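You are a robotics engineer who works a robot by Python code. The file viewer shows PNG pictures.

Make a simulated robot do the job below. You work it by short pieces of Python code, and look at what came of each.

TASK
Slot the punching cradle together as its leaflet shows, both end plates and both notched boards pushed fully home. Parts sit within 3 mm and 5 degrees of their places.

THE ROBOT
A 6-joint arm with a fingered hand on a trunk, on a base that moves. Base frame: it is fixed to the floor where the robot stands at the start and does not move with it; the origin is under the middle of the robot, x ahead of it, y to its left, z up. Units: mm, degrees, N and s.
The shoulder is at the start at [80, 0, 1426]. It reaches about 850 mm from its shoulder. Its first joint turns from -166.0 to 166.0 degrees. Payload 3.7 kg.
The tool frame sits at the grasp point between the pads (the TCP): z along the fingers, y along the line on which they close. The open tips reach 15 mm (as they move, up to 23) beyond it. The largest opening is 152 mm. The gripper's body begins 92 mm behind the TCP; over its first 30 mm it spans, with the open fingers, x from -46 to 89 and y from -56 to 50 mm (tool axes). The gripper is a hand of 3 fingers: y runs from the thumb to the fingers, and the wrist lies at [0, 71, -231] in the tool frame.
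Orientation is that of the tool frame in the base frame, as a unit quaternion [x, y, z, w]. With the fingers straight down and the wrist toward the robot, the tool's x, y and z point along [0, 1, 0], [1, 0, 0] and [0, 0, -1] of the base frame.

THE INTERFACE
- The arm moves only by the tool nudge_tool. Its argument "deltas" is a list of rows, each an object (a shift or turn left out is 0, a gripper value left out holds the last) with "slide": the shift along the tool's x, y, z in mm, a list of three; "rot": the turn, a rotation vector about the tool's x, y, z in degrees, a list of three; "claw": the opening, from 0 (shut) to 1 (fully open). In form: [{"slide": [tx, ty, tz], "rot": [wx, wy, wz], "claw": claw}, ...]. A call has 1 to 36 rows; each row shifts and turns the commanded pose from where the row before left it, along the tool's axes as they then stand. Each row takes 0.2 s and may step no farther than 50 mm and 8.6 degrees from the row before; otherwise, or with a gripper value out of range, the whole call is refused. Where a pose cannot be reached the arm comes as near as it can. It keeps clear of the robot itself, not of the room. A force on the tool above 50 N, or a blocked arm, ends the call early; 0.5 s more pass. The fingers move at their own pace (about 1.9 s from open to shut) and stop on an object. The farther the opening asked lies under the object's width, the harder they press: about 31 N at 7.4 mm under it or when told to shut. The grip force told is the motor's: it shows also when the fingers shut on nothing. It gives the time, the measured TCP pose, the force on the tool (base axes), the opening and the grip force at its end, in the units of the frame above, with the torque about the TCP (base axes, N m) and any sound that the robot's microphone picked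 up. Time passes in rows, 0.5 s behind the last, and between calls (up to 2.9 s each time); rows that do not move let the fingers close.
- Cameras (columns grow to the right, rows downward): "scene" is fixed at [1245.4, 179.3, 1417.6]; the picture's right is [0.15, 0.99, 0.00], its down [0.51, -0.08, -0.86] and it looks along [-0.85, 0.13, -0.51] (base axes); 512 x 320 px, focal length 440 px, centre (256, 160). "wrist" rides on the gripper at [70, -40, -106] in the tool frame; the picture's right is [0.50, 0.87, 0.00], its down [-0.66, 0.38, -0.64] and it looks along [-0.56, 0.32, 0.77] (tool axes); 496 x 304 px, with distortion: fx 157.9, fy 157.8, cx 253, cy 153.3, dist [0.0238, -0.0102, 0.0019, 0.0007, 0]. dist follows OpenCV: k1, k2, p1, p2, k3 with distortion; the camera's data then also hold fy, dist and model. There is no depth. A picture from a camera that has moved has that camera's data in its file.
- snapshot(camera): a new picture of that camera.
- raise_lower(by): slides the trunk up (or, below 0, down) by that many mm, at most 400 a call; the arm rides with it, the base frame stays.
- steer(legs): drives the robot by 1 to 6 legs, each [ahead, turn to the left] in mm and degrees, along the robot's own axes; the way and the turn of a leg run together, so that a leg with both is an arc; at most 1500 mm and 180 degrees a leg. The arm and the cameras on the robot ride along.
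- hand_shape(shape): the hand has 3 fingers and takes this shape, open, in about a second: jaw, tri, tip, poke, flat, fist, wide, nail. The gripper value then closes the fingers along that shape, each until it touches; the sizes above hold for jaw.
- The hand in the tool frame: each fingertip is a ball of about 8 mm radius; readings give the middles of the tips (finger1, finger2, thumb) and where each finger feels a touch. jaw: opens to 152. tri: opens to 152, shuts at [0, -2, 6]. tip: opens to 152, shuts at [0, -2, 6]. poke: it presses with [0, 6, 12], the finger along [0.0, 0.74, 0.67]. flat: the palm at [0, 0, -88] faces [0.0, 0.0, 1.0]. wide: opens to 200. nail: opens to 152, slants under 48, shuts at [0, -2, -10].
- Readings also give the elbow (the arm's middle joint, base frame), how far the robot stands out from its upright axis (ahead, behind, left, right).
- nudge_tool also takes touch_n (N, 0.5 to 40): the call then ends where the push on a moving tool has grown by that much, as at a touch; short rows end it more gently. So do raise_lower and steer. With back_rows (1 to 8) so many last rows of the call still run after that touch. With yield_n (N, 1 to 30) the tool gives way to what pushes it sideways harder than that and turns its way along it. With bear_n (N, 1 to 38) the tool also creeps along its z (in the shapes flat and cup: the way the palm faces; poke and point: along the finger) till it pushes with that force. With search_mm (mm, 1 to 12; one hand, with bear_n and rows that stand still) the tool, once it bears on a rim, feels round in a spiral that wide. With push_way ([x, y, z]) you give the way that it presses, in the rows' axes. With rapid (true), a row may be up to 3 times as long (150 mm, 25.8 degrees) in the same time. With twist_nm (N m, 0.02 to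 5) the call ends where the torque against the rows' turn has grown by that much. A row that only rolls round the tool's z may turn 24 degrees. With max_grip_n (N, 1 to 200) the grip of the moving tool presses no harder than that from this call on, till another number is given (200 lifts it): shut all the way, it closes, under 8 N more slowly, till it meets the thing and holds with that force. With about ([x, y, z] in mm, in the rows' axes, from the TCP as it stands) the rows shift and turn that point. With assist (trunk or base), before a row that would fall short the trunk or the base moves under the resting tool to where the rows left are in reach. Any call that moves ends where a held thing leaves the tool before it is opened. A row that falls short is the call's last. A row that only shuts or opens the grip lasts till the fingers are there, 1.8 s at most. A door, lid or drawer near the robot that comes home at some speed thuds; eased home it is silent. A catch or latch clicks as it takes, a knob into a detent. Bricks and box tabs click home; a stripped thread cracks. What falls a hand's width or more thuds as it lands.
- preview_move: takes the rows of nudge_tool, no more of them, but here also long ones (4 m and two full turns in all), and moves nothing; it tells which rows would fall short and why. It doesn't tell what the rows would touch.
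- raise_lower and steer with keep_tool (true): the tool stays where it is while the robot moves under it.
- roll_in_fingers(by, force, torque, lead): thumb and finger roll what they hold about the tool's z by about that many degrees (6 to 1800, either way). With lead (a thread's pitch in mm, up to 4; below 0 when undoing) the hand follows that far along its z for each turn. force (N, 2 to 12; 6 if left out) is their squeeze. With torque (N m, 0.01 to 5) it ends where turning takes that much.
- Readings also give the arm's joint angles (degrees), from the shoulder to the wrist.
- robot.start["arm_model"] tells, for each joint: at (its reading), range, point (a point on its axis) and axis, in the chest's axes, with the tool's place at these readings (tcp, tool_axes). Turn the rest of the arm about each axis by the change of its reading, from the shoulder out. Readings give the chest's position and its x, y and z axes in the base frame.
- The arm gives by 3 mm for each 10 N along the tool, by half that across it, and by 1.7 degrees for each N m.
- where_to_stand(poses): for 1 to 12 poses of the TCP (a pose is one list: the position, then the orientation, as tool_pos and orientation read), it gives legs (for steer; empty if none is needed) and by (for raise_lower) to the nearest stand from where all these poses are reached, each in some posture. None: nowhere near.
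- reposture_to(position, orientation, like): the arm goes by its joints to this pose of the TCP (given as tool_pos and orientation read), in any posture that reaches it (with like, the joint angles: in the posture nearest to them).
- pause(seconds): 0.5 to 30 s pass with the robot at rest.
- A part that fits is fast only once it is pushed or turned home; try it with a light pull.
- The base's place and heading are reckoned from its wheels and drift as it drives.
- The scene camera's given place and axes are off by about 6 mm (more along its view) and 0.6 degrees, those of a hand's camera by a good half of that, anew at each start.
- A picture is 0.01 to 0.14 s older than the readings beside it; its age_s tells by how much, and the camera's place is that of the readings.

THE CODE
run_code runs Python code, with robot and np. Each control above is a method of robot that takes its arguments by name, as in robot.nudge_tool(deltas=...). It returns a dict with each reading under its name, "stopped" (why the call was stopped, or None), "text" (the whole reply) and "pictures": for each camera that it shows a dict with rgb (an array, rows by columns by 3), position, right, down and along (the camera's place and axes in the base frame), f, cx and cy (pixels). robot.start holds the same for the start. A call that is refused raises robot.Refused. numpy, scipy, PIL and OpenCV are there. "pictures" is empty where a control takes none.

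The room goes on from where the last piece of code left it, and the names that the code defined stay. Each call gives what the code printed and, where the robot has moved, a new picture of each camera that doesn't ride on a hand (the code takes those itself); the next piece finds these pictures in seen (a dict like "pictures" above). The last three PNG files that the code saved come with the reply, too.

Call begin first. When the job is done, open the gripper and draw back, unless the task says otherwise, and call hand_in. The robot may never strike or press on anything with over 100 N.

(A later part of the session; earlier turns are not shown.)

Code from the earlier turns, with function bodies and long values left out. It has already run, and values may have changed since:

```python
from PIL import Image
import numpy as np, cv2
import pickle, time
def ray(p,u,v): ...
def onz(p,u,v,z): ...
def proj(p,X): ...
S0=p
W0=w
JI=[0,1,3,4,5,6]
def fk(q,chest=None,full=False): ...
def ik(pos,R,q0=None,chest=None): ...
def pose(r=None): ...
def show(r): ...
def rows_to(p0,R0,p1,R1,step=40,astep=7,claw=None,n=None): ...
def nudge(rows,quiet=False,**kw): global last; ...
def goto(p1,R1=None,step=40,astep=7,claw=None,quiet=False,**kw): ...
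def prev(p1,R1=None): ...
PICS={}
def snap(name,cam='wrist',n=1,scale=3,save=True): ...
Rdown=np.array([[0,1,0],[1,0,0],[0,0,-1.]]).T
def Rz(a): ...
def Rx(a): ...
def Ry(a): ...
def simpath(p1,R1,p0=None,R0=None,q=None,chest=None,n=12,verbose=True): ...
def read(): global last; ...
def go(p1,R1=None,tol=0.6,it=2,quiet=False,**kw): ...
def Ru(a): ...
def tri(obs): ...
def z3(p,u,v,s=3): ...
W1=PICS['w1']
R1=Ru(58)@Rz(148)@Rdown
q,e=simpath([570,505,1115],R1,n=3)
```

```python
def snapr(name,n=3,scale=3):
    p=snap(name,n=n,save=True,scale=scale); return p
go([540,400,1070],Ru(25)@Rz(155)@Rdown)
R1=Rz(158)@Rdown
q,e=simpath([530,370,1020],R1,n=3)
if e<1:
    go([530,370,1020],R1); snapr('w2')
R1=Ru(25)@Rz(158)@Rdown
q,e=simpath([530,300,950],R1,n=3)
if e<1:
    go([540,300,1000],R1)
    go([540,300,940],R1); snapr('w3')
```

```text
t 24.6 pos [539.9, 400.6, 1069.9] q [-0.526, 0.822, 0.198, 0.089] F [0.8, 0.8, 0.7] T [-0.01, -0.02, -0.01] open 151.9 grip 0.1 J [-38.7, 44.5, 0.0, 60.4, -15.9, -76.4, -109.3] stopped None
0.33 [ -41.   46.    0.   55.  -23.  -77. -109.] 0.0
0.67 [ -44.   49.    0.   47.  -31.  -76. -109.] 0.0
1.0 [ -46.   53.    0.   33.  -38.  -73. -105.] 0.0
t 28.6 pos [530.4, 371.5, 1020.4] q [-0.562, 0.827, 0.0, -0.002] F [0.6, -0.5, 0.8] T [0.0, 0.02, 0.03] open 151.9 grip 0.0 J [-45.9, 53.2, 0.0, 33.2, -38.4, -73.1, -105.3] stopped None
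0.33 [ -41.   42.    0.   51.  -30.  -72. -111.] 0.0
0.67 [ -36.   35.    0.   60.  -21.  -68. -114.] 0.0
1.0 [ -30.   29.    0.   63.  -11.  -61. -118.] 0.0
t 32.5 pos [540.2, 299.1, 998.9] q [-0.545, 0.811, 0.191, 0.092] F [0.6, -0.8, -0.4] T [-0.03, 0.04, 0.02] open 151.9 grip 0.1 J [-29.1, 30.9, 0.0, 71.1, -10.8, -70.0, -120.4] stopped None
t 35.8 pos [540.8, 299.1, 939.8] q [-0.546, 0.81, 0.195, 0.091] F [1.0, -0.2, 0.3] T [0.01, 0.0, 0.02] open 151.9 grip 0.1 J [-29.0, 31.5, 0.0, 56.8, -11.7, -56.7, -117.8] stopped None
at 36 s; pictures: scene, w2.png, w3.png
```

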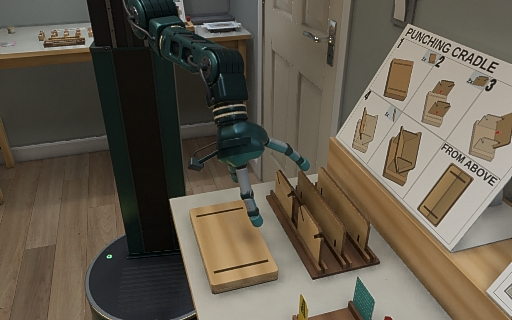

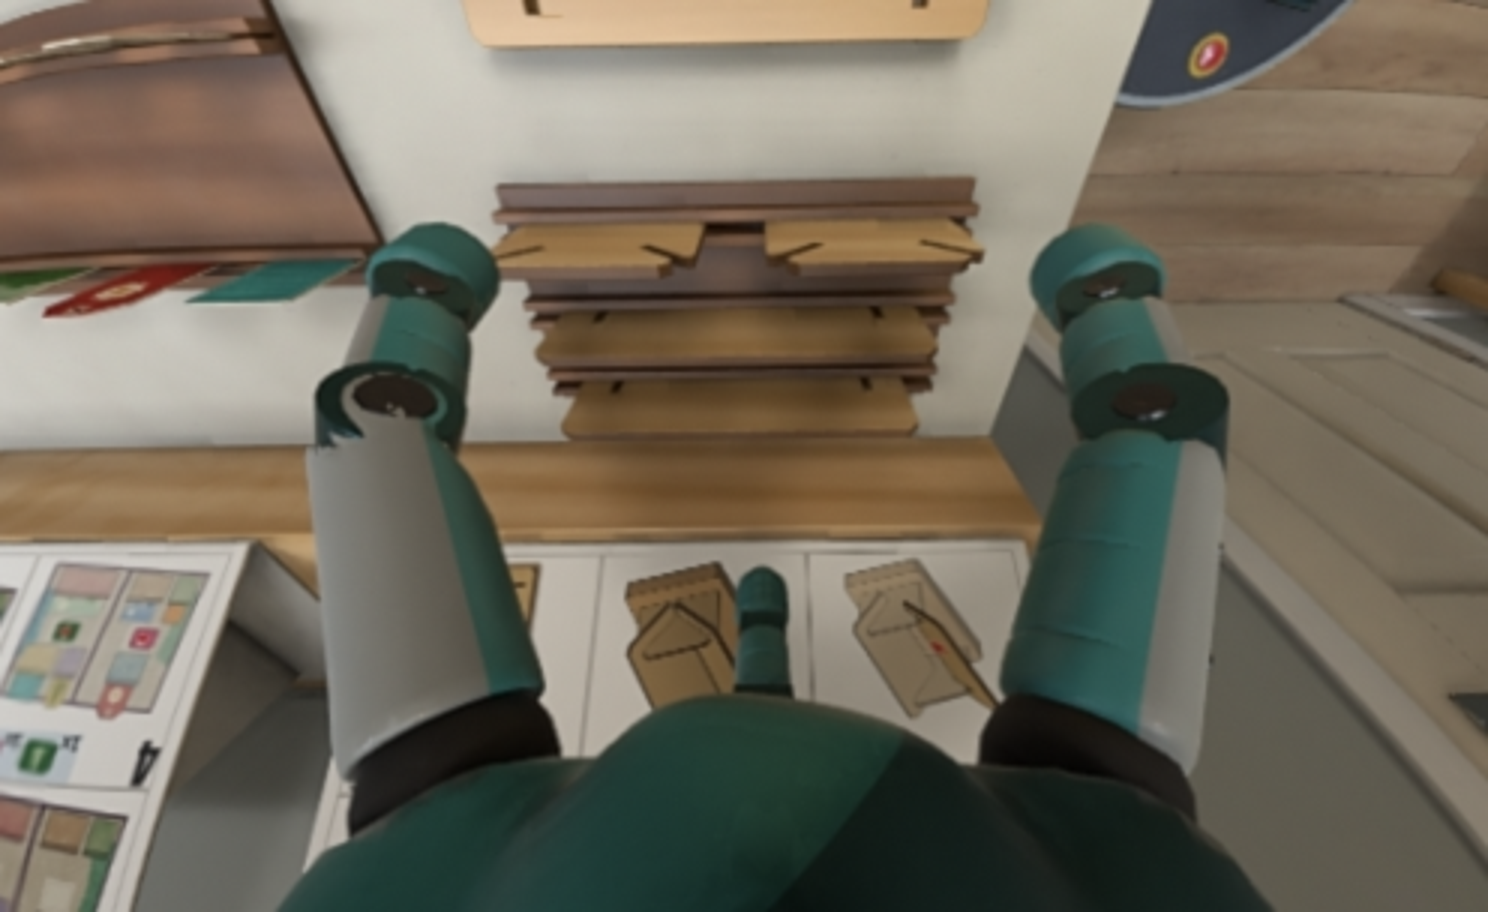

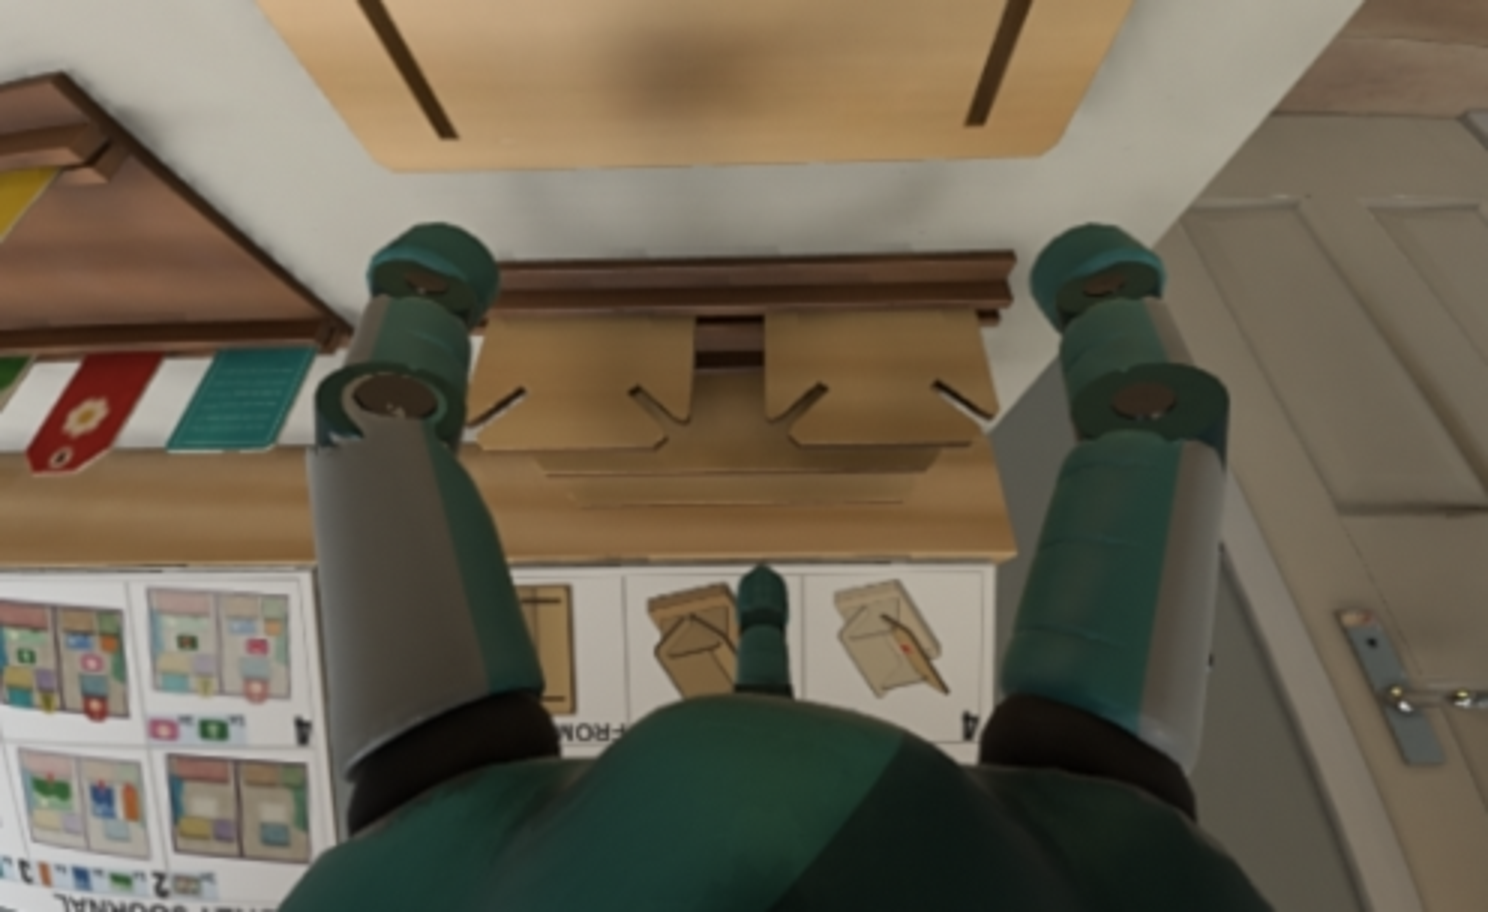

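```python
W2=PICS['w2'];W3=PICS['w3']
O=np.array([567,227,0.])
def T(X): return (np.atleast_2d(X)-O)@Rz(9)
def pt(name,obs):
    X,r=tri(obs); print(name,X,T(X)[0],r); return X
pt('slotA far',[z3(W1,779,402),z3(W3,975,126),z3(W2,920,7)])
pt('slotB far',[z3(W1,479,406),z3(W3,450,138),z3(W2,533,15)])
pt('P1 slot end outer',[z3(W1,795,556),z3(W3,935,384),z3(W2,921,242)])
pt('P1 slot end inner',[z3(W1,713,557),z3(W3,825,385),z3(W2,820,244)])
pt('P2 slot end inner',[z3(W1,574,560),z3(W3,632,388),z3(W2,644,247)])
pt('P2 slot end outer',[z3(W3,523,391),z3(W2,542,248)])
pt('P1 top in',[z3(W1,692,601),z3(W3,802,445),z3(W2,801,269)])
pt('P2 top in',[z3(W1,577,602),z3(W3,655,448),z3(W2,662,273)])
pt('P1 top out',[z3(W3,970,443),z3(W2,964,267)])
pt('B1 notch1',[z3(S0,903,577),z3(W2,878,318)])
pt('B1 notch2',[z3(S0,1005,718),z3(W2,597,322)])
pt('B2 notch1',[z3(S0,966,562),z3(W2,868,389)])
pt('B2 notch2',[z3(S0,1075,703),z3(W2,615,393)])
pt('B1 top',[z3(W3,920,472),z3(W2,925,363)])
pt('B2 top',[z3(W3,900,502),z3(W2,908,436)])
```

```text
slotA far [474.08 263.1  837.24] [-86.13  50.19 837.24] [array([0.3, 1. ]), array([ 0.4, -2.1]), array([-0.4, -0. ])]
slotB far [642.37 290.28 835.91] [ 84.34  50.71 835.91] [array([1. , 1.1]), array([-1.5, -2.3]), array([-0.5, -0.2])]
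P1 slot end outer [452.46 346.42 878.08] [-94.45 135.86 878.08] [array([-0.2,  0.5]), array([ 0.4, -0.7]), array([-0.1,  0. ])]
P1 slot end inner [501.6  353.95 878.22] [-44.73 135.62 878.22] [array([0.4, 0.5]), array([-0.2, -0.4]), array([-0.3, -0.3])]
P2 slot end inner [587.08 368.14 877.96] [ 41.92 136.26 877.96] [array([0.3, 0.3]), array([-0. , -0.3]), array([-0.4, -0.2])]
P2 slot end outer [635.49 375.81 879.18] [ 90.93 136.27 879.18] [array([-0.1,  0. ]), array([0.1, 0. ])]
P1 top in [511.96 358.36 906.95] [-33.82 138.36 906.95] [array([-0. ,  0.3]), array([ 0.2, -0.4]), array([-0.2, -0.1])]
P2 top in [575.07 368.54 907.08] [ 30.11 138.54 907.08] [array([1.4, 0.7]), array([-0.5, -0.5]), array([-1.3, -0.7])]
P1 top out [441.07 347.35 907.59] [-105.55  138.56  907.59] [array([0.8, 0.1]), array([-0.7,  0.1])]
B1 notch1 [450.45 400.45 844.97] [-87.98 189.55 844.97] [array([-0.4,  0.2]), array([-0.1,  0.5])]
B1 notch2 [620.75 426.67 848.69] [ 84.32 188.81 848.69] [array([-0.5,  0.3]), array([-0. ,  0.6])]
B2 notch1 [441.92 450.8  846.84] [-88.53 240.61 846.84] [array([-0.8,  0.5]), array([-0.1,  1. ])]
B2 notch2 [612.56 477.06 847.87] [ 84.12 239.85 847.87] [array([-0.5,  0.3]), array([-0. ,  0.5])]
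B1 top [436.65 399.98 897.91] [-101.68  191.24  897.91] [array([1. , 0.1]), array([-1. ,  0.1])]
B2 top [427.61 448.71 896.72] [-102.99  240.78  896.72] [array([0.5, 0.1]), array([-0.5,  0. ])]
at 36 s; pictures: none, as the robot has not moved
```

```python
TA=9.0
def Wd(u,v,z): return O+Rz(TA)@np.array([u,v,0.])+[0,0,z]
def RT(yaw,tilt=0): return Rz(TA)@Rx(tilt)@Rz(yaw)@Rdown
seeds=[[-30,30,0,50,0,-90,0],[-30,30,0,50,40,-60,90],[-30,30,0,50,-40,-60,-90],[-30,30,0,50,-20,-50,-150],[-30,30,0,50,20,-50,150],[-30,30,0,50,90,-30,0],[-30,30,0,50,-90,-30,0]]
def bestik(pos,R,chest):
    out=[]
    for s in seeds:
        q,e=ik(pos,R,s,chest); out.append((e,q))
        if e<0.1: break
    return min(out,key=lambda x:x[0])
need={'P1':(-70,139,892,0),'P2':(66,139,892,0),'B1':(-2,192,882,0),'B2':(-2,243,882,0),'B2up':(-2,243,980,0),'far':(0,46,899,-45),'far0':(0,90,943,-45),'near':(0,-46,899,45),'near0':(0,-90,943,45)}
print('leg',onz(W0,272,8,0),T(onz(W0,272,8,0)))
for ch in ([80,45,1350],[40,150,1350],[90,230,1380]):
    print('chest',ch,T(ch))
    for k,(u,v,z,t) in need.items():
        print('  ',k,*[ '%s e%.0f %s'%(y,*(lambda r:(r[0],r[1][JI].round(0)))(bestik(Wd(u,v,z),RT(y,t),ch))) for y in (90,-90)])
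    for u in (-85,85):
        print('   slot',u,*[ '%s e%.0f %s'%(y,*(lambda r:(r[0],r[1][JI].round(0)))(bestik(Wd(u,0,900),RT(y,0),ch))) for y in (0,180)])
```

```text
leg [439.47 162.81   0.  ] [[-136.    -43.45    0.  ]]
chest [80, 45, 1350] [[-509.48 -103.58 1350.  ]]
   P1 90 e40 [ -51.   65.    2.  -29. -106.  -46.] -90 e0 [-36.  21.  95.  35. -93. 126.]
   P2 90 e17 [-42.  63.  13. -33. -95. -54.] -90 e0 [-29.  45.  50.  38. -81. 109.]
   B1 90 e7 [ -50.   61.   13.  -29. -100.  -47.] -90 e0 [-38.  35.  67.  35. -82. 120.]
   B2 90 e26 [-54.  62.  13. -27. -98. -43.] -90 e0 [-43.  42.  55.  34. -74. 121.]
   B2up 90 e9 [ -54.   71.   13.  -29. -110.  -49.] -90 e0 [-43.  45.  70.  32. -90. 131.]
   far 90 e34 [ -50.   56.    9.  -62. -115.  -52.] -90 e0 [ -42.   40.   58.   -4. -100.  122.]
   far0 90 e40 [ -54.   64.    2.  -60. -115.  -52.] -90 e0 [ -46.   47.   54.   -4. -104.  126.]
   near 90 e0 [  -3.   25.   85.    5. -111.  -94.] -90 e0 [   9.   29.   56.   83. -108.   83.]
   near0 90 e12 [   3.   27.   89.    7. -115. -100.] -90 e0 [  14.   31.   62.   86. -114.   91.]
   slot -85 0 e77 [ -25.   61.    2.   11. -115.   19.] 180 e0 [ -32.    5.  120.  -15.  -87. -161.]
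   slot 85 0 e17 [ -20.   64.   13.    8. -112.   12.] 180 e0 [ -24.   30.   80.  -10.  -71. -166.]
chest [40, 150, 1350] [[-532.56    6.39 1350.  ]]
   P1 90 e36 [ -38.   22.   88.  -42. -115.  -83.] -90 e0 [ -20.   18.   98.   40. -103.  115.]
   P2 90 e0 [-32.  60.  17. -37. -95. -65.] -90 e0 [-17.  44.  53.  40. -90. 100.]
   B1 90 e0 [ -40.   44.   50.  -37. -113.  -68.] -90 e0 [-25.  31.  74.  38. -92. 112.]
   B2 90 e0 [ -44.   54.   28.  -33. -106.  -57.] -90 e0 [-31.  35.  68.  37. -86. 115.]
   B2up 90 e20 [ -44.   66.   22.  -35. -115.  -63.] -90 e0 [ -31.   39.   82.   37. -101.  125.]
   far 90 e10 [ -39.   51.   13.  -70. -112.  -58.] -90 e0 [ -29.   34.   69.   -5. -105.  109.]
   far0 90 e10 [ -43.   60.    4.  -68. -115.  -57.] -90 e0 [ -34.   39.   70.   -5. -111.  113.]
   near 90 e0 [  10.   33.   71.    5. -105. -107.] -90 e7 [  20.   51.   13.   71. -112.   59.]
   near0 90 e0 [  14.   38.   72.    5. -112. -112.] -90 e7 [  24.   60.    4.   69. -115.   57.]
   slot -85 0 e75 [ -10.   61.    2.    1. -115.    1.] 180 e18 [ -13.    4.  120.   -7.  -83. -172.]
   slot 85 0 e24 [ -10.   64.   13.    0. -111.    1.] 180 e18 [ -12.   32.   77.   -6.  -69. -172.]
chest [90, 230, 1380] [[-470.66   77.58 1380.  ]]
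   P1 90 e25 [ -32.    7.  106.  -42. -115.  -88.] -90 e0 [ -10.    6.  109.   43. -108.  107.]
   P2 90 e0 [ -27.   33.   66.  -40. -109.  -83.] -90 e0 [  -9.   29.   74.   41. -100.   99.]
   B1 90 e10 [ -36.   24.   79.  -40. -115.  -78.] -90 e0 [-17.  17.  91.  40. -99. 108.]
   B2 90 e13 [ -41.   29.   70.  -38. -115.  -71.] -90 e0 [-24.  19.  88.  38. -94. 113.]
   B2up 90 e64 [ -42.   25.   94.  -46. -115.  -88.] -90 e0 [ -24.   24.  102.   41. -108.  125.]
   far 90 e0 [ -35.   27.   53.  -80. -115.  -77.] -90 e0 [ -22.   19.   89.   -5. -108.  102.]
   far0 90 e21 [ -40.   25.   67.  -84. -115.  -89.] -90 e5 [ -29.   22.   92.   -6. -115.  107.]
   near 90 e0 [  21.   27.   74.    4. -104. -119.] -90 e13 [  31.   53.    4.   60. -115.   46.]
   near0 90 e0 [  25.   33.   74.    4. -110. -123.] -90 e27 [  34.   58.    2.   60. -115.   50.]
   slot -85 0 e91 [   1.   56.    2.   -7. -115.  -11.] 180 e0 [  6.  -6. 125.  10. -80. 166.]
   slot 85 0 e0 [  -2.   64.    4.   -5. -107.   -7.] 180 e0 [  0.  21.  89.   6. -71. 171.]
at 36 s; pictures: none, as the robot has not moved
```

```python
def marg(u,v,z,yaw,t,ch,q0):
    q,e=ik(Wd(u,v,z),RT(yaw,t),q0,ch)
    if e>0.5: return -e,q
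    return min(q[5]+115,172-abs(q[6]),(q[3]-25)/2,-q[5]-20),q
tasks=[('P1',-70,139,892,-90,0,[-36,21,0,95,35,-93,126]),('P2',66,139,892,-90,0,[-36,21,0,95,35,-93,126]),('B2',-2,243,882,-90,0,[-36,21,0,95,35,-93,126]),('B2up',-2,243,960,-90,0,[-36,21,0,95,35,-93,126]),
('far',0,46,899,-90,-45,[-42,40,0,58,-4,-100,122]),('far0',0,85,938,-90,-45,[-42,40,0,58,-4,-100,122]),('near',0,-46,899,-90,45,[9,29,0,56,83,-108,83]),('near0',0,-85,938,-90,45,[9,29,0,56,83,-108,83]),
('sA',-85,0,895,180,0,[-30,10,0,100,15,-80,160]),('sB',85,0,895,180,0,[-30,10,0,100,15,-80,160]),('sA-',-85,0,895,180,0,[-30,10,0,100,-15,-80,-160]),('sB-',85,0,895,180,0,[-30,10,0,100,-15,-80,-160]),('sA0',-85,0,895,0,0,[-30,30,0,50,15,-100,20]),('sB0',85,0,895,0,0,[-30,30,0,50,15,-100,20])]
print([t[0] for t in tasks])
t0=time.time()
for cx,cy in ((80,0),(110,60),(150,80),(160,0),(200,-50),(300,-100),(450,-130)):
    for cz in (1400,1440,1480):
        ch=[cx-80,cy,cz]
        print(cx,cy,cz,[int(marg(*t[1:6],ch,t[6])[0]) for t in tasks])
print(time.time()-t0)
```

```text
['P1', 'P2', 'B2', 'B2up', 'far', 'far0', 'near', 'near0', 'sA', 'sB', 'sA-', 'sB-', 'sA0', 'sB0']
80 0 1400 [14, -48, -43, -21, -35, -36, -28, -19, -68, -38, 14, -5, -8, -80]
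80 0 1440 [8, -62, -57, -31, -46, -46, -43, -33, -64, -40, 17, -20, -2, -91]
80 0 1480 [-3, -78, -74, -43, -60, -58, -59, -47, -60, -48, 20, -37, -15, -104]
110 60 1400 [25, -15, -5, 10, -2, -3, -17, -10, -53, -40, 7, 5, -33, -52]
110 60 1440 [21, -28, -19, 3, -14, -13, -32, -24, -49, -28, 9, 7, -22, -63]
110 60 1480 [15, -43, -35, -6, -28, -25, -48, -38, -45, -24, 11, -4, 0, -76]
150 80 1400 [26, 7, 12, 21, 13, 13, -1, 1, -49, -40, 7, 3, -55, -28]
150 80 1440 [28, -2, 3, 17, 5, 7, -16, -9, -46, -37, 9, 4, -44, -39]
150 80 1480 [23, -17, -10, 12, -6, -2, -33, -24, -42, -32, 11, 7, -25, -52]
160 0 1400 [26, -7, -7, 9, -3, -6, 6, 8, -80, -62, 20, 14, -43, -38]
160 0 1440 [22, -20, -21, 1, -15, -16, -7, 2, -76, -56, 23, 13, -31, -49]
160 0 1480 [16, -36, -38, -8, -28, -28, -24, -12, -71, -40, 26, 5, -8, -62]
200 -50 1400 [25, -6, -15, 4, -9, -13, 16, 13, -104, -80, 30, 20, -46, -32]
200 -50 1440 [21, -19, -29, -4, -21, -23, 7, 14, -98, -74, 34, 15, -32, -43]
200 -50 1480 [15, -35, -46, -16, -34, -35, -8, 5, -92, -54, 31, 7, -5, -55]
300 -100 1400 [27, 9, -9, 8, -3, -10, 29, 21, -138, -111, 26, 26, -53, -3]
300 -100 1440 [23, -3, -24, 0, -15, -20, 23, 22, -131, -105, 33, 22, -30, -14]
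300 -100 1480 [17, -15, -41, -10, -28, -31, 16, 23, -124, -97, 32, 17, -2, -27]
450 -130 1400 [7, 20, -3, 13, 5, -2, 39, 36, -180, -150, 10, 28, -17, -30]
450 -130 1440 [8, 15, -14, 8, -5, -12, 34, 37, -172, -142, 17, 29, 1, -2]
450 -130 1480 [11, 8, -32, -5, -18, -24, 28, 34, -163, -134, 24, 25, 7, 9]
21.56019949913025
at 36 s; pictures: none, as the robot has not moved
```

```python
pt('red',[z3(W1,1139,188),z3(W2,1209,55)])
Xg=pt('green',[z3(S0,328,770),z3(W0,253,75)])
zr=Xg[2]
for nm,P,pts in (('W0',W0,[(150,10),(300,160),(460,210),(560,170),(630,60),(660,20),(640,100),(590,165)]),('W1',W1,[(1030,218),(1100,230),(1200,195),(965,20),(925,30)]),('W2',W2,[(1125,103),(1250,85),(1345,10)]),('S0',S0,[(255,850),(290,760),(370,708),(290,940),(580,940)])):
    for u,v in pts: 
        X=onz(*z3(P,u,v),zr); print(nm,X,np.hypot(*X[:2]).round())
for u,v in ((790,20),(812,35),(850,20),(797,2)): print(onz(*z3(W0,u,v),0))
Image.fromarray(W0['rgb'][0:70,180:330]).resize((150*8,70*8),Image.BICUBIC).save('leg.png')
```

```text
red [-87.36 191.17 238.26] [-651.9    66.98  238.26] [array([0.3, 0.1]), array([-0.3, -0.1])]
green [ -73.16 -188.38  247.49] [-697.26 -310.13  247.49] [array([-0.2, -0.1]), array([ 0.1, -0.2])]
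W0 [-166.74 -176.86  247.49] 243.0
W0 [ -30.87 -255.61  247.49] 257.0
W0 [ 138.37 -219.09  247.49] 259.0
W0 [ 233.85 -114.01  247.49] 260.0
W0 [271.03  22.27 247.49] 272.0
W0 [286.45  66.73 247.49] 294.0
W0 [292.06  -4.05 247.49] 292.0
W0 [262.97 -91.2  247.49] 278.0
W1 [ 61.15 250.92 247.49] 258.0
W1 [-56.79 252.65 247.49] 259.0
W1 [-176.5   186.33  247.49] 257.0
W1 [256.19  48.47 247.49] 261.0
W1 [302.38  64.19 247.49] 309.0
W2 [  0.42 260.14 247.49] 260.0
W2 [-165.49  212.93  247.49] 270.0
W2 [-233.1   115.79  247.49] 260.0
S0 [  53.65 -254.63  247.49] 260.0
S0 [ -98.72 -238.27  247.49] 258.0
S0 [-187.14 -147.98  247.49] 239.0
S0 [ 195.38 -192.86  247.49] 275.0
S0 [242.6  120.98 247.49] 271.0
[404.11 148.31   0.  ]
[439.28 150.72   0.  ]
[476.23 189.9    0.  ]
[402.7  168.28   0.  ]
at 36 s; pictures: leg.png
```

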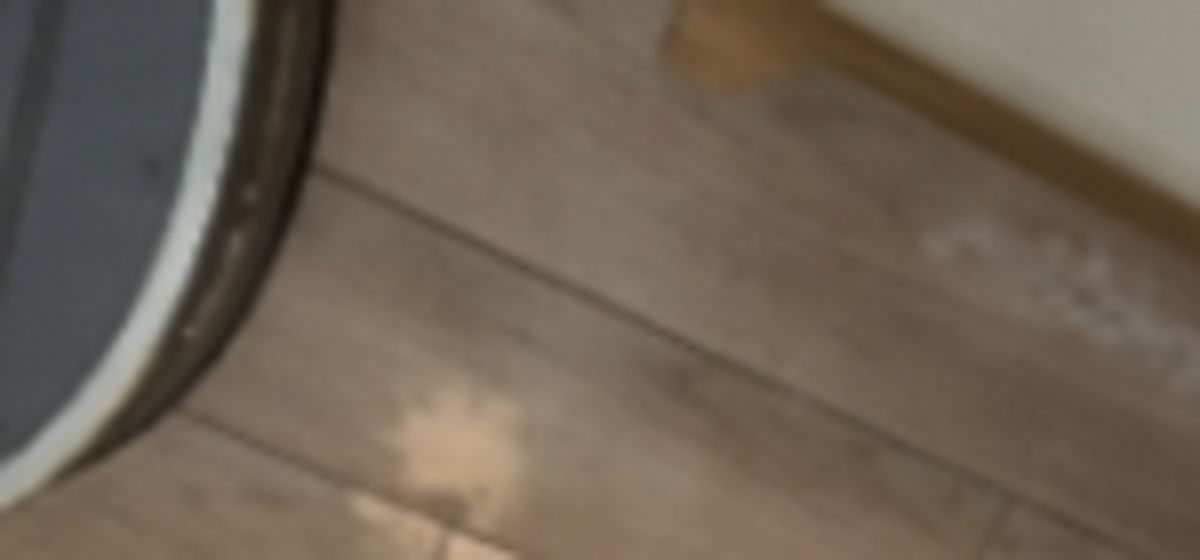

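```python
R1=Rz(140)@Rdown
q,e=simpath([490,40,1000],R1,n=4)
if e<1:
    go([530,250,1000],Ru(10)@Rz(155)@Rdown,it=0)
    go([490,40,1000],R1,it=0)
    r=robot.steer(legs=[[0,20]]); last=r; show(r); print(r['robot x, y, heading'],r['stands out'])
    r=robot.steer(legs=[[90,0]],touch_n=10); last=r; show(r); print(r['text'])
```

```text
0.25 [ -26.   25.    0.   73.  -16.  -69. -120.] 0.0
0.5 [ -22.   20.    0.   85.  -21.  -78. -124.] 0.0
0.75 [ -18.   16.    0.   94.  -26.  -84. -128.] 0.0
1.0 [ -14.   13.    0.  101.  -31.  -88. -133.] 0.0
t 37.5 pos [528.7, 249.0, 1000.9] q [-0.537, 0.839, 0.079, 0.038] F [0.8, -0.1, -0.2] T [0.02, -0.02, -0.01] open 151.9 grip 0.1 J [-31.3, 28.7, 0.0, 77.2, -24.3, -79.9, -122.1] stopped None
t 39.6 pos [489.8, 40.1, 1002.6] q [-0.424, 0.906, 0.001, -0.003] F [0.3, 0.2, -0.1] T [0.0, 0.0, -0.02] open 151.9 grip 0.0 J [-13.5, 13.6, 0.0, 101.1, -31.1, -88.7, -133.3] stopped None
t 41.3 pos [445.5, 205.8, 1002.2] q [-0.575, 0.818, 0.0, -0.002] F [-0.6, 1.3, -0.1] T [0.02, -0.01, -0.03] open 151.9 grip 0.0 J [-13.4, 13.6, 0.0, 101.1, -31.1, -88.6, -133.3] stopped None
[0.7, 0.0, 20.2] [568.0, 268.0, 304.0, 304.0]
t 43.6 pos [530.1, 236.4, 1001.8] q [-0.575, 0.818, 0.0, -0.002] F [0.4, 0.8, -0.1] T [0.02, 0.03, -0.04] open 151.9 grip 0.1 J [-13.4, 13.6, 0.0, 101.1, -31.1, -88.6, -133.3] stopped None
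clock: 43.6
tool_pos: [530.1, 236.4, 1001.8]
orientation: [-0.575, 0.818, 0.0, -0.002]
wrist_force: [0.4, 0.8, -0.1]
ft_torque: [0.02, 0.03, -0.04]
opening: 151.9
grip_force: 0.1
shape: jaw
fingertips: [[73.0, 42.1, 5.5], [-73.0, 41.6, 6.5], [0.3, -83.7, 5.1]]
joint angles: [-13.4, 13.6, 0.0, 101.1, -31.1, -88.6, -133.3]
elbow: [252.2, 121.8, 1154.2]
trunk travel left (down, up): [-840.0, 0.0]
robot x, y, heading: [79.7, 31.4, 20.1]
stands out: [569.0, 268.0, 304.0, 304.0]
chest position: [84.2, 31.0, 1478.3]
chest axes: [[0.9389, 0.3442, -0.001], [-0.3442, 0.9389, 0.0], [0.0009, 0.0004, 1.0]]
at 44 s; pictures: scene
```

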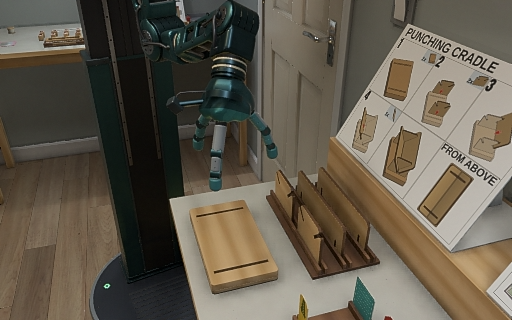

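```python
print(fk(last['joint angles'])[0],last['tool_pos'])
tasks2=[(a,b,c,d,e_,f,[g[0]+20]+g[1:]) for a,b,c,d,e_,f,g in tasks if a not in('sA','sB')]
tasks2+=[('P1+',-70,139,892,90,0,[-20,30,0,70,-40,-100,-70]),('P2+',66,139,892,90,0,[-20,30,0,70,-40,-100,-70]),('B1+',0,192,882,90,0,[-20,30,0,70,-40,-100,-70]),('B2+',0,243,882,90,0,[-20,30,0,70,-40,-100,-70]),('far+',0,46,899,90,-45,[-20,30,0,70,-60,-100,-60]),('near+',0,-46,899,90,45,[10,30,0,70,5,-100,-100])]
for cz in (1340,1380,1420,1460):
    ch=[84.2,31,cz]; print(cz)
    for t in tasks2:
        m,q=marg(*t[1:6],ch,t[6]); print('  ',t[0],int(m),q[JI].round(0))
```

```text
[ 530.27  236.25 1001.25] [530.1, 236.4, 1001.8]
1340
   P1 18 [-14.  20.  98.  36. -97. 127.]
   P2 15 [ -8.  43.  56.  38. -85. 110.]
   B2 18 [-22.  40.  61.  33. -78. 122.]
   B2up 23 [-22.  42.  73.  33. -91. 130.]
   far 10 [ -20.   38.   63.   -4. -104.  120.]
   far0 7 [ -24.   44.   61.   -4. -108.  124.]
   near 5 [  31.   29.   58.   84. -110.   85.]
   near0 0 [  36.   31.   63.   86. -115.   92.]
   sA- 8 [  -9.    4.  122.  -13.  -87. -163.]
   sB- 4 [  -2.   30.   82.   -9.  -73. -167.]
   sA0 -83 [  -4.   61.    2.   10. -115.   18.]
   sB0 -13 [   1.   64.   13.    7. -113.   11.]
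   P1+ -55 [ -29.   29.   76.  -38. -115.  -72.]
   P2+ -10 [-21.  64.  13. -33. -97. -56.]
   B1+ -5 [ -29.   62.   13.  -30. -102.  -49.]
   B2+ -19 [ -33.   63.   13.  -28. -100.  -45.]
   far+ -26 [ -29.   58.    5.  -62. -115.  -51.]
   near+ 2 [  19.   25.   87.    5. -113.  -95.]
1380
   P1 24 [-14.  18.  92.  35. -90. 122.]
   P2 10 [ -8.  44.  46.  38. -78. 105.]
   B2 13 [-22.  40.  52.  35. -71. 117.]
   B2up 21 [-22.  41.  68.  33. -85. 127.]
   far 14 [-20.  38.  54.  -4. -95. 121.]
   far0 14 [-24.  43.  53.  -4. -99. 124.]
   near 6 [  31.   32.   44.   80. -108.   73.]
   near0 1 [  36.   33.   51.   82. -114.   81.]
   sA- 10 [  -9.    1.  115.  -13.  -79. -161.]
   sB- 5 [  -2.   28.   76.   -9.  -65. -166.]
   sA0 -63 [  -3.   59.    2.   10. -115.   14.]
   sB0 -22 [   1.   61.   13.    7. -107.   10.]
   P1+ -31 [ -29.   35.   58.  -34. -115.  -63.]
   P2+ -19 [-21.  60.  13. -33. -91. -53.]
   B1+ -9 [-29.  59.  13. -30. -97. -46.]
   B2+ -28 [-33.  59.  13. -28. -94. -43.]
   far+ -37 [ -29.   51.   13.  -62. -114.  -51.]
   near+ 10 [  19.   24.   80.    5. -105.  -96.]
1420
   P1 29 [-14.  17.  84.  36. -83. 117.]
   P2 1 [ -8.  48.  28.  41. -67.  96.]
   B2 6 [-22.  42.  38.  38. -62. 110.]
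   B2up 17 [-22.  40.  61.  34. -78. 122.]
   far 8 [-20.  41.  42.  -4. -85. 122.]
   far0 8 [-24.  45.  42.  -4. -89. 125.]
   near -2 [  31.   42.   13.   74. -103.   53.]
   near0 3 [  36.   38.   33.   76. -111.   67.]
   sA- 12 [  -9.   -0.  108.  -14.  -70. -159.]
   sB- 7 [  -2.   28.   68.  -10.  -57. -164.]
   sA0 -50 [  -3.   56.    2.    9. -110.   13.]
   sB0 -32 [   1.   57.   13.    7. -101.    9.]
   P1+ -3 [ -30.   33.   57.  -33. -115.  -57.]
   P2+ -30 [-21.  56.  13. -33. -86. -50.]
   B1+ -20 [-29.  55.  13. -29. -91. -44.]
   B2+ -39 [-33.  56.  13. -28. -88. -40.]
   far+ -50 [ -29.   48.   13.  -60. -109.  -47.]
   near+ 18 [ 19.  24.  72.   5. -96. -97.]
1460
   P1 25 [-14.  17.  76.  37. -76. 112.]
   P2 -10 [ -8.  51.  13.  46. -56.  85.]
   B2 -5 [-22.  49.  13.  46. -48.  95.]
   B2up 13 [-22.  40.  51.  35. -71. 117.]
   far -2 [-20.  49.  13.  -5. -65. 123.]
   far0 0 [-24.  54.  13.  -4. -70. 127.]
   near -19 [ 31.  40.  13.  73. -98.  49.]
   near0 -9 [  36.   43.   13.   71. -105.   52.]
   sA- 15 [  -9.   -1.  100.  -15.  -62. -157.]
   sB- 9 [  -2.   29.   57.  -11.  -47. -162.]
   sA0 -37 [  -3.   42.   26.   10. -115.   15.]
   sB0 -44 [  1.  53.  13.   6. -95.   9.]
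   P1+ 7 [ -30.   35.   46.  -31. -107.  -51.]
   P2+ -42 [-21.  53.  13. -33. -79. -48.]
   B1+ -33 [-29.  51.  13. -29. -84. -42.]
   B2+ -52 [-32.  52.  13. -28. -82. -38.]
   far+ -64 [ -29.   46.   13.  -58. -104.  -44.]
   near+ 18 [ 19.  25.  62.   5. -87. -98.]
at 44 s; pictures: none, as the robot has not moved
```

```python
r=robot.raise_lower(by=-90,keep_tool=True); last=r; show(r); print(r['chest position'])
def safe_go(p,R,n=6,**kw):
    q,e=simpath(p,R,n=n,verbose=False)
    if e>1: print('UNREACHABLE',e,q); return None
    return go(p,R,**kw)
views=[('c1',(0,10,935),175,0),('c2',(-60,0,900),150,0),('c3',(70,0,900),150,0),('c4',(20,0,935),120,0)]
for nm,(u,v,z),yaw,t in views:
    if safe_go(Wd(u,v,z),RT(yaw,t),it=0): snap(nm,n=3)
```

```text
t 45.5 pos [528.5, 236.4, 1003.8] q [-0.575, 0.818, 0.0, -0.001] F [0.2, 0.0, 0.8] T [0.02, 0.02, 0.01] open 151.9 grip 0.0 J [-13.4, 20.1, 0.0, 112.4, -32.1, -103.8, -142.7] stopped None
[82.1, 30.9, 1391.4]
t 47.2 pos [564.3, 235.1, 934.5] q [0.729, -0.684, -0.002, 0.002] F [-0.2, 0.0, -0.4] T [0.0, 0.0, 0.0] open 151.9 grip 0.1 J [-6.9, 16.7, 0.0, 100.9, -14.8, -80.6, -159.2] stopped None
t 49.0 pos [508.1, 215.4, 897.2] q [-0.568, 0.823, -0.002, 0.0] F [0.3, 0.2, 0.1] T [0.02, 0.04, -0.02] open 151.9 grip 0.1 J [-12.9, 8.3, 0.0, 104.6, -31.6, -86.9, -132.1] stopped None
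t 50.9 pos [636.3, 240.3, 901.7] q [-0.569, 0.822, 0.002, 0.0] F [0.2, 0.0, -0.5] T [-0.02, -0.02, 0.01] open 151.9 grip 0.1 J [-6.6, 29.6, 0.0, 72.5, -29.3, -74.6, -131.5] stopped None
t 52.9 pos [588.2, 230.5, 935.5] q [-0.333, 0.943, -0.002, -0.001] F [1.3, 0.3, 0.0] T [-0.03, -0.01, 0.0] open 151.9 grip 0.1 J [-10.5, 28.0, 0.0, 82.4, -40.5, -100.5, -109.5] stopped None
at 53 s; pictures: scene, c2.png, c3.png, c4.png
```

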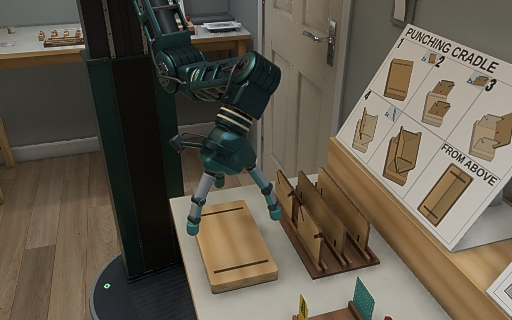

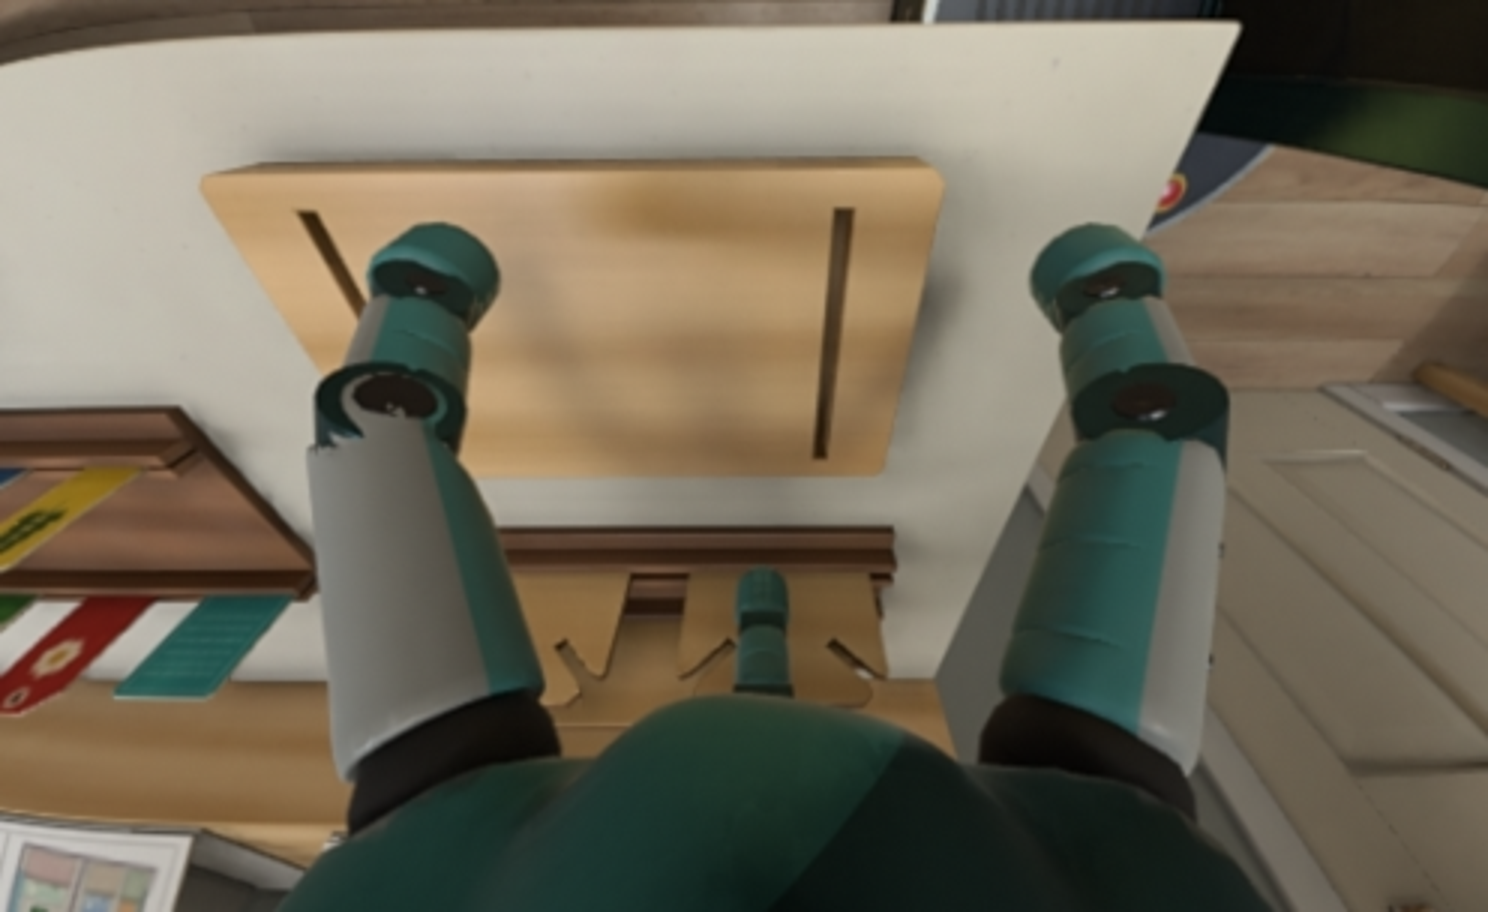

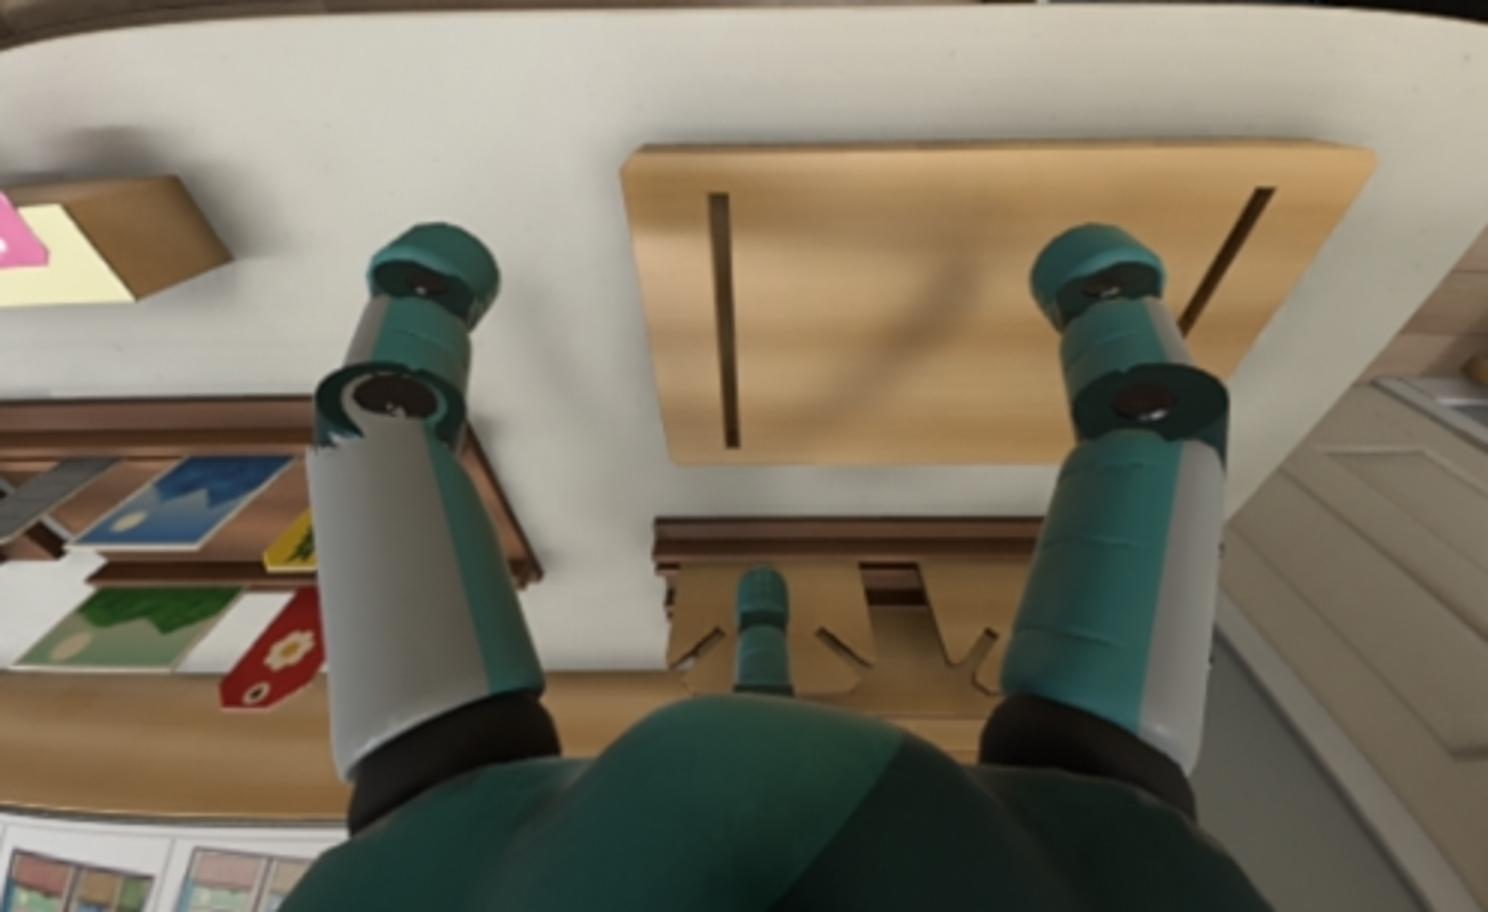

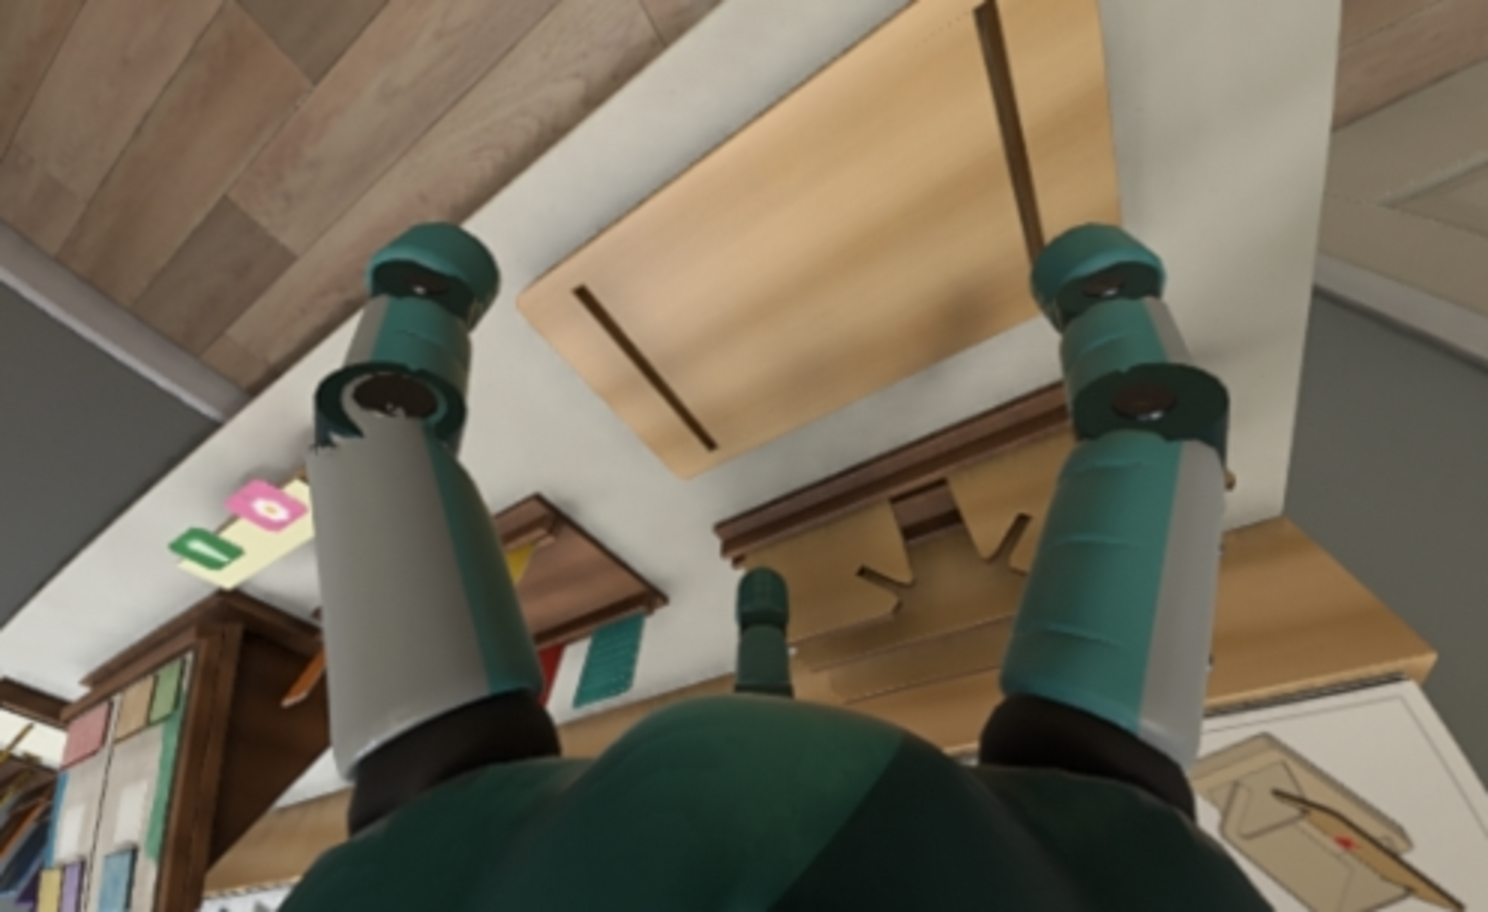

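```python
go(Wd(0,20,950),RT(150,15),it=0)
views=[('c5',(-70,60,910),150,35),('c6',(66,60,910),150,35),('c7',(0,-30,930),150,-25)]
for nm,(u,v,z),yaw,t in views:
    if nm=='c7': go(Wd(30,20,950),RT(150,15),it=0)
    if safe_go(Wd(u,v,z),RT(yaw,t),it=0): snap(nm,n=4)
```

```text
t 54.7 pos [563.3, 247.5, 949.0] q [-0.561, 0.818, 0.118, 0.057] F [0.3, 0.0, 0.4] T [-0.03, 0.01, 0.02] open 151.9 grip 0.2 J [-3.8, 17.9, 0.0, 103.0, -14.6, -89.0, -134.2] stopped None
t 56.4 pos [487.9, 275.6, 914.0] q [-0.538, 0.787, 0.273, 0.13] F [0.3, 0.0, 1.0] T [0.04, 0.01, -0.01] open 151.9 grip 0.0 J [-0.1, 2.5, 0.0, 110.5, 3.8, -77.5, -127.4] stopped None
t 58.3 pos [623.3, 298.5, 906.7] q [-0.542, 0.785, 0.269, 0.132] F [-0.5, 0.0, -0.4] T [0.0, 0.0, -0.02] open 151.9 grip 0.2 J [3.1, 25.0, 0.0, 77.0, 6.0, -66.4, -132.0] stopped None
t 60.1 pos [592.8, 251.3, 951.9] q [-0.562, 0.816, 0.119, 0.055] F [0.5, 0.8, 0.0] T [0.0, 0.02, 0.0] open 151.9 grip 0.1 J [-2.4, 22.6, 0.0, 95.9, -13.7, -86.7, -135.1] stopped None
t 62.3 pos [570.6, 195.7, 927.8] q [-0.552, 0.805, -0.196, -0.092] F [0.6, -0.2, 0.5] T [0.0, 0.01, 0.0] open 151.9 grip 0.1 J [-17.4, 21.6, 0.0, 83.8, -53.8, -87.6, -136.3] stopped None
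at 62 s; pictures: scene, c5.png, c6.png, c7.png
```

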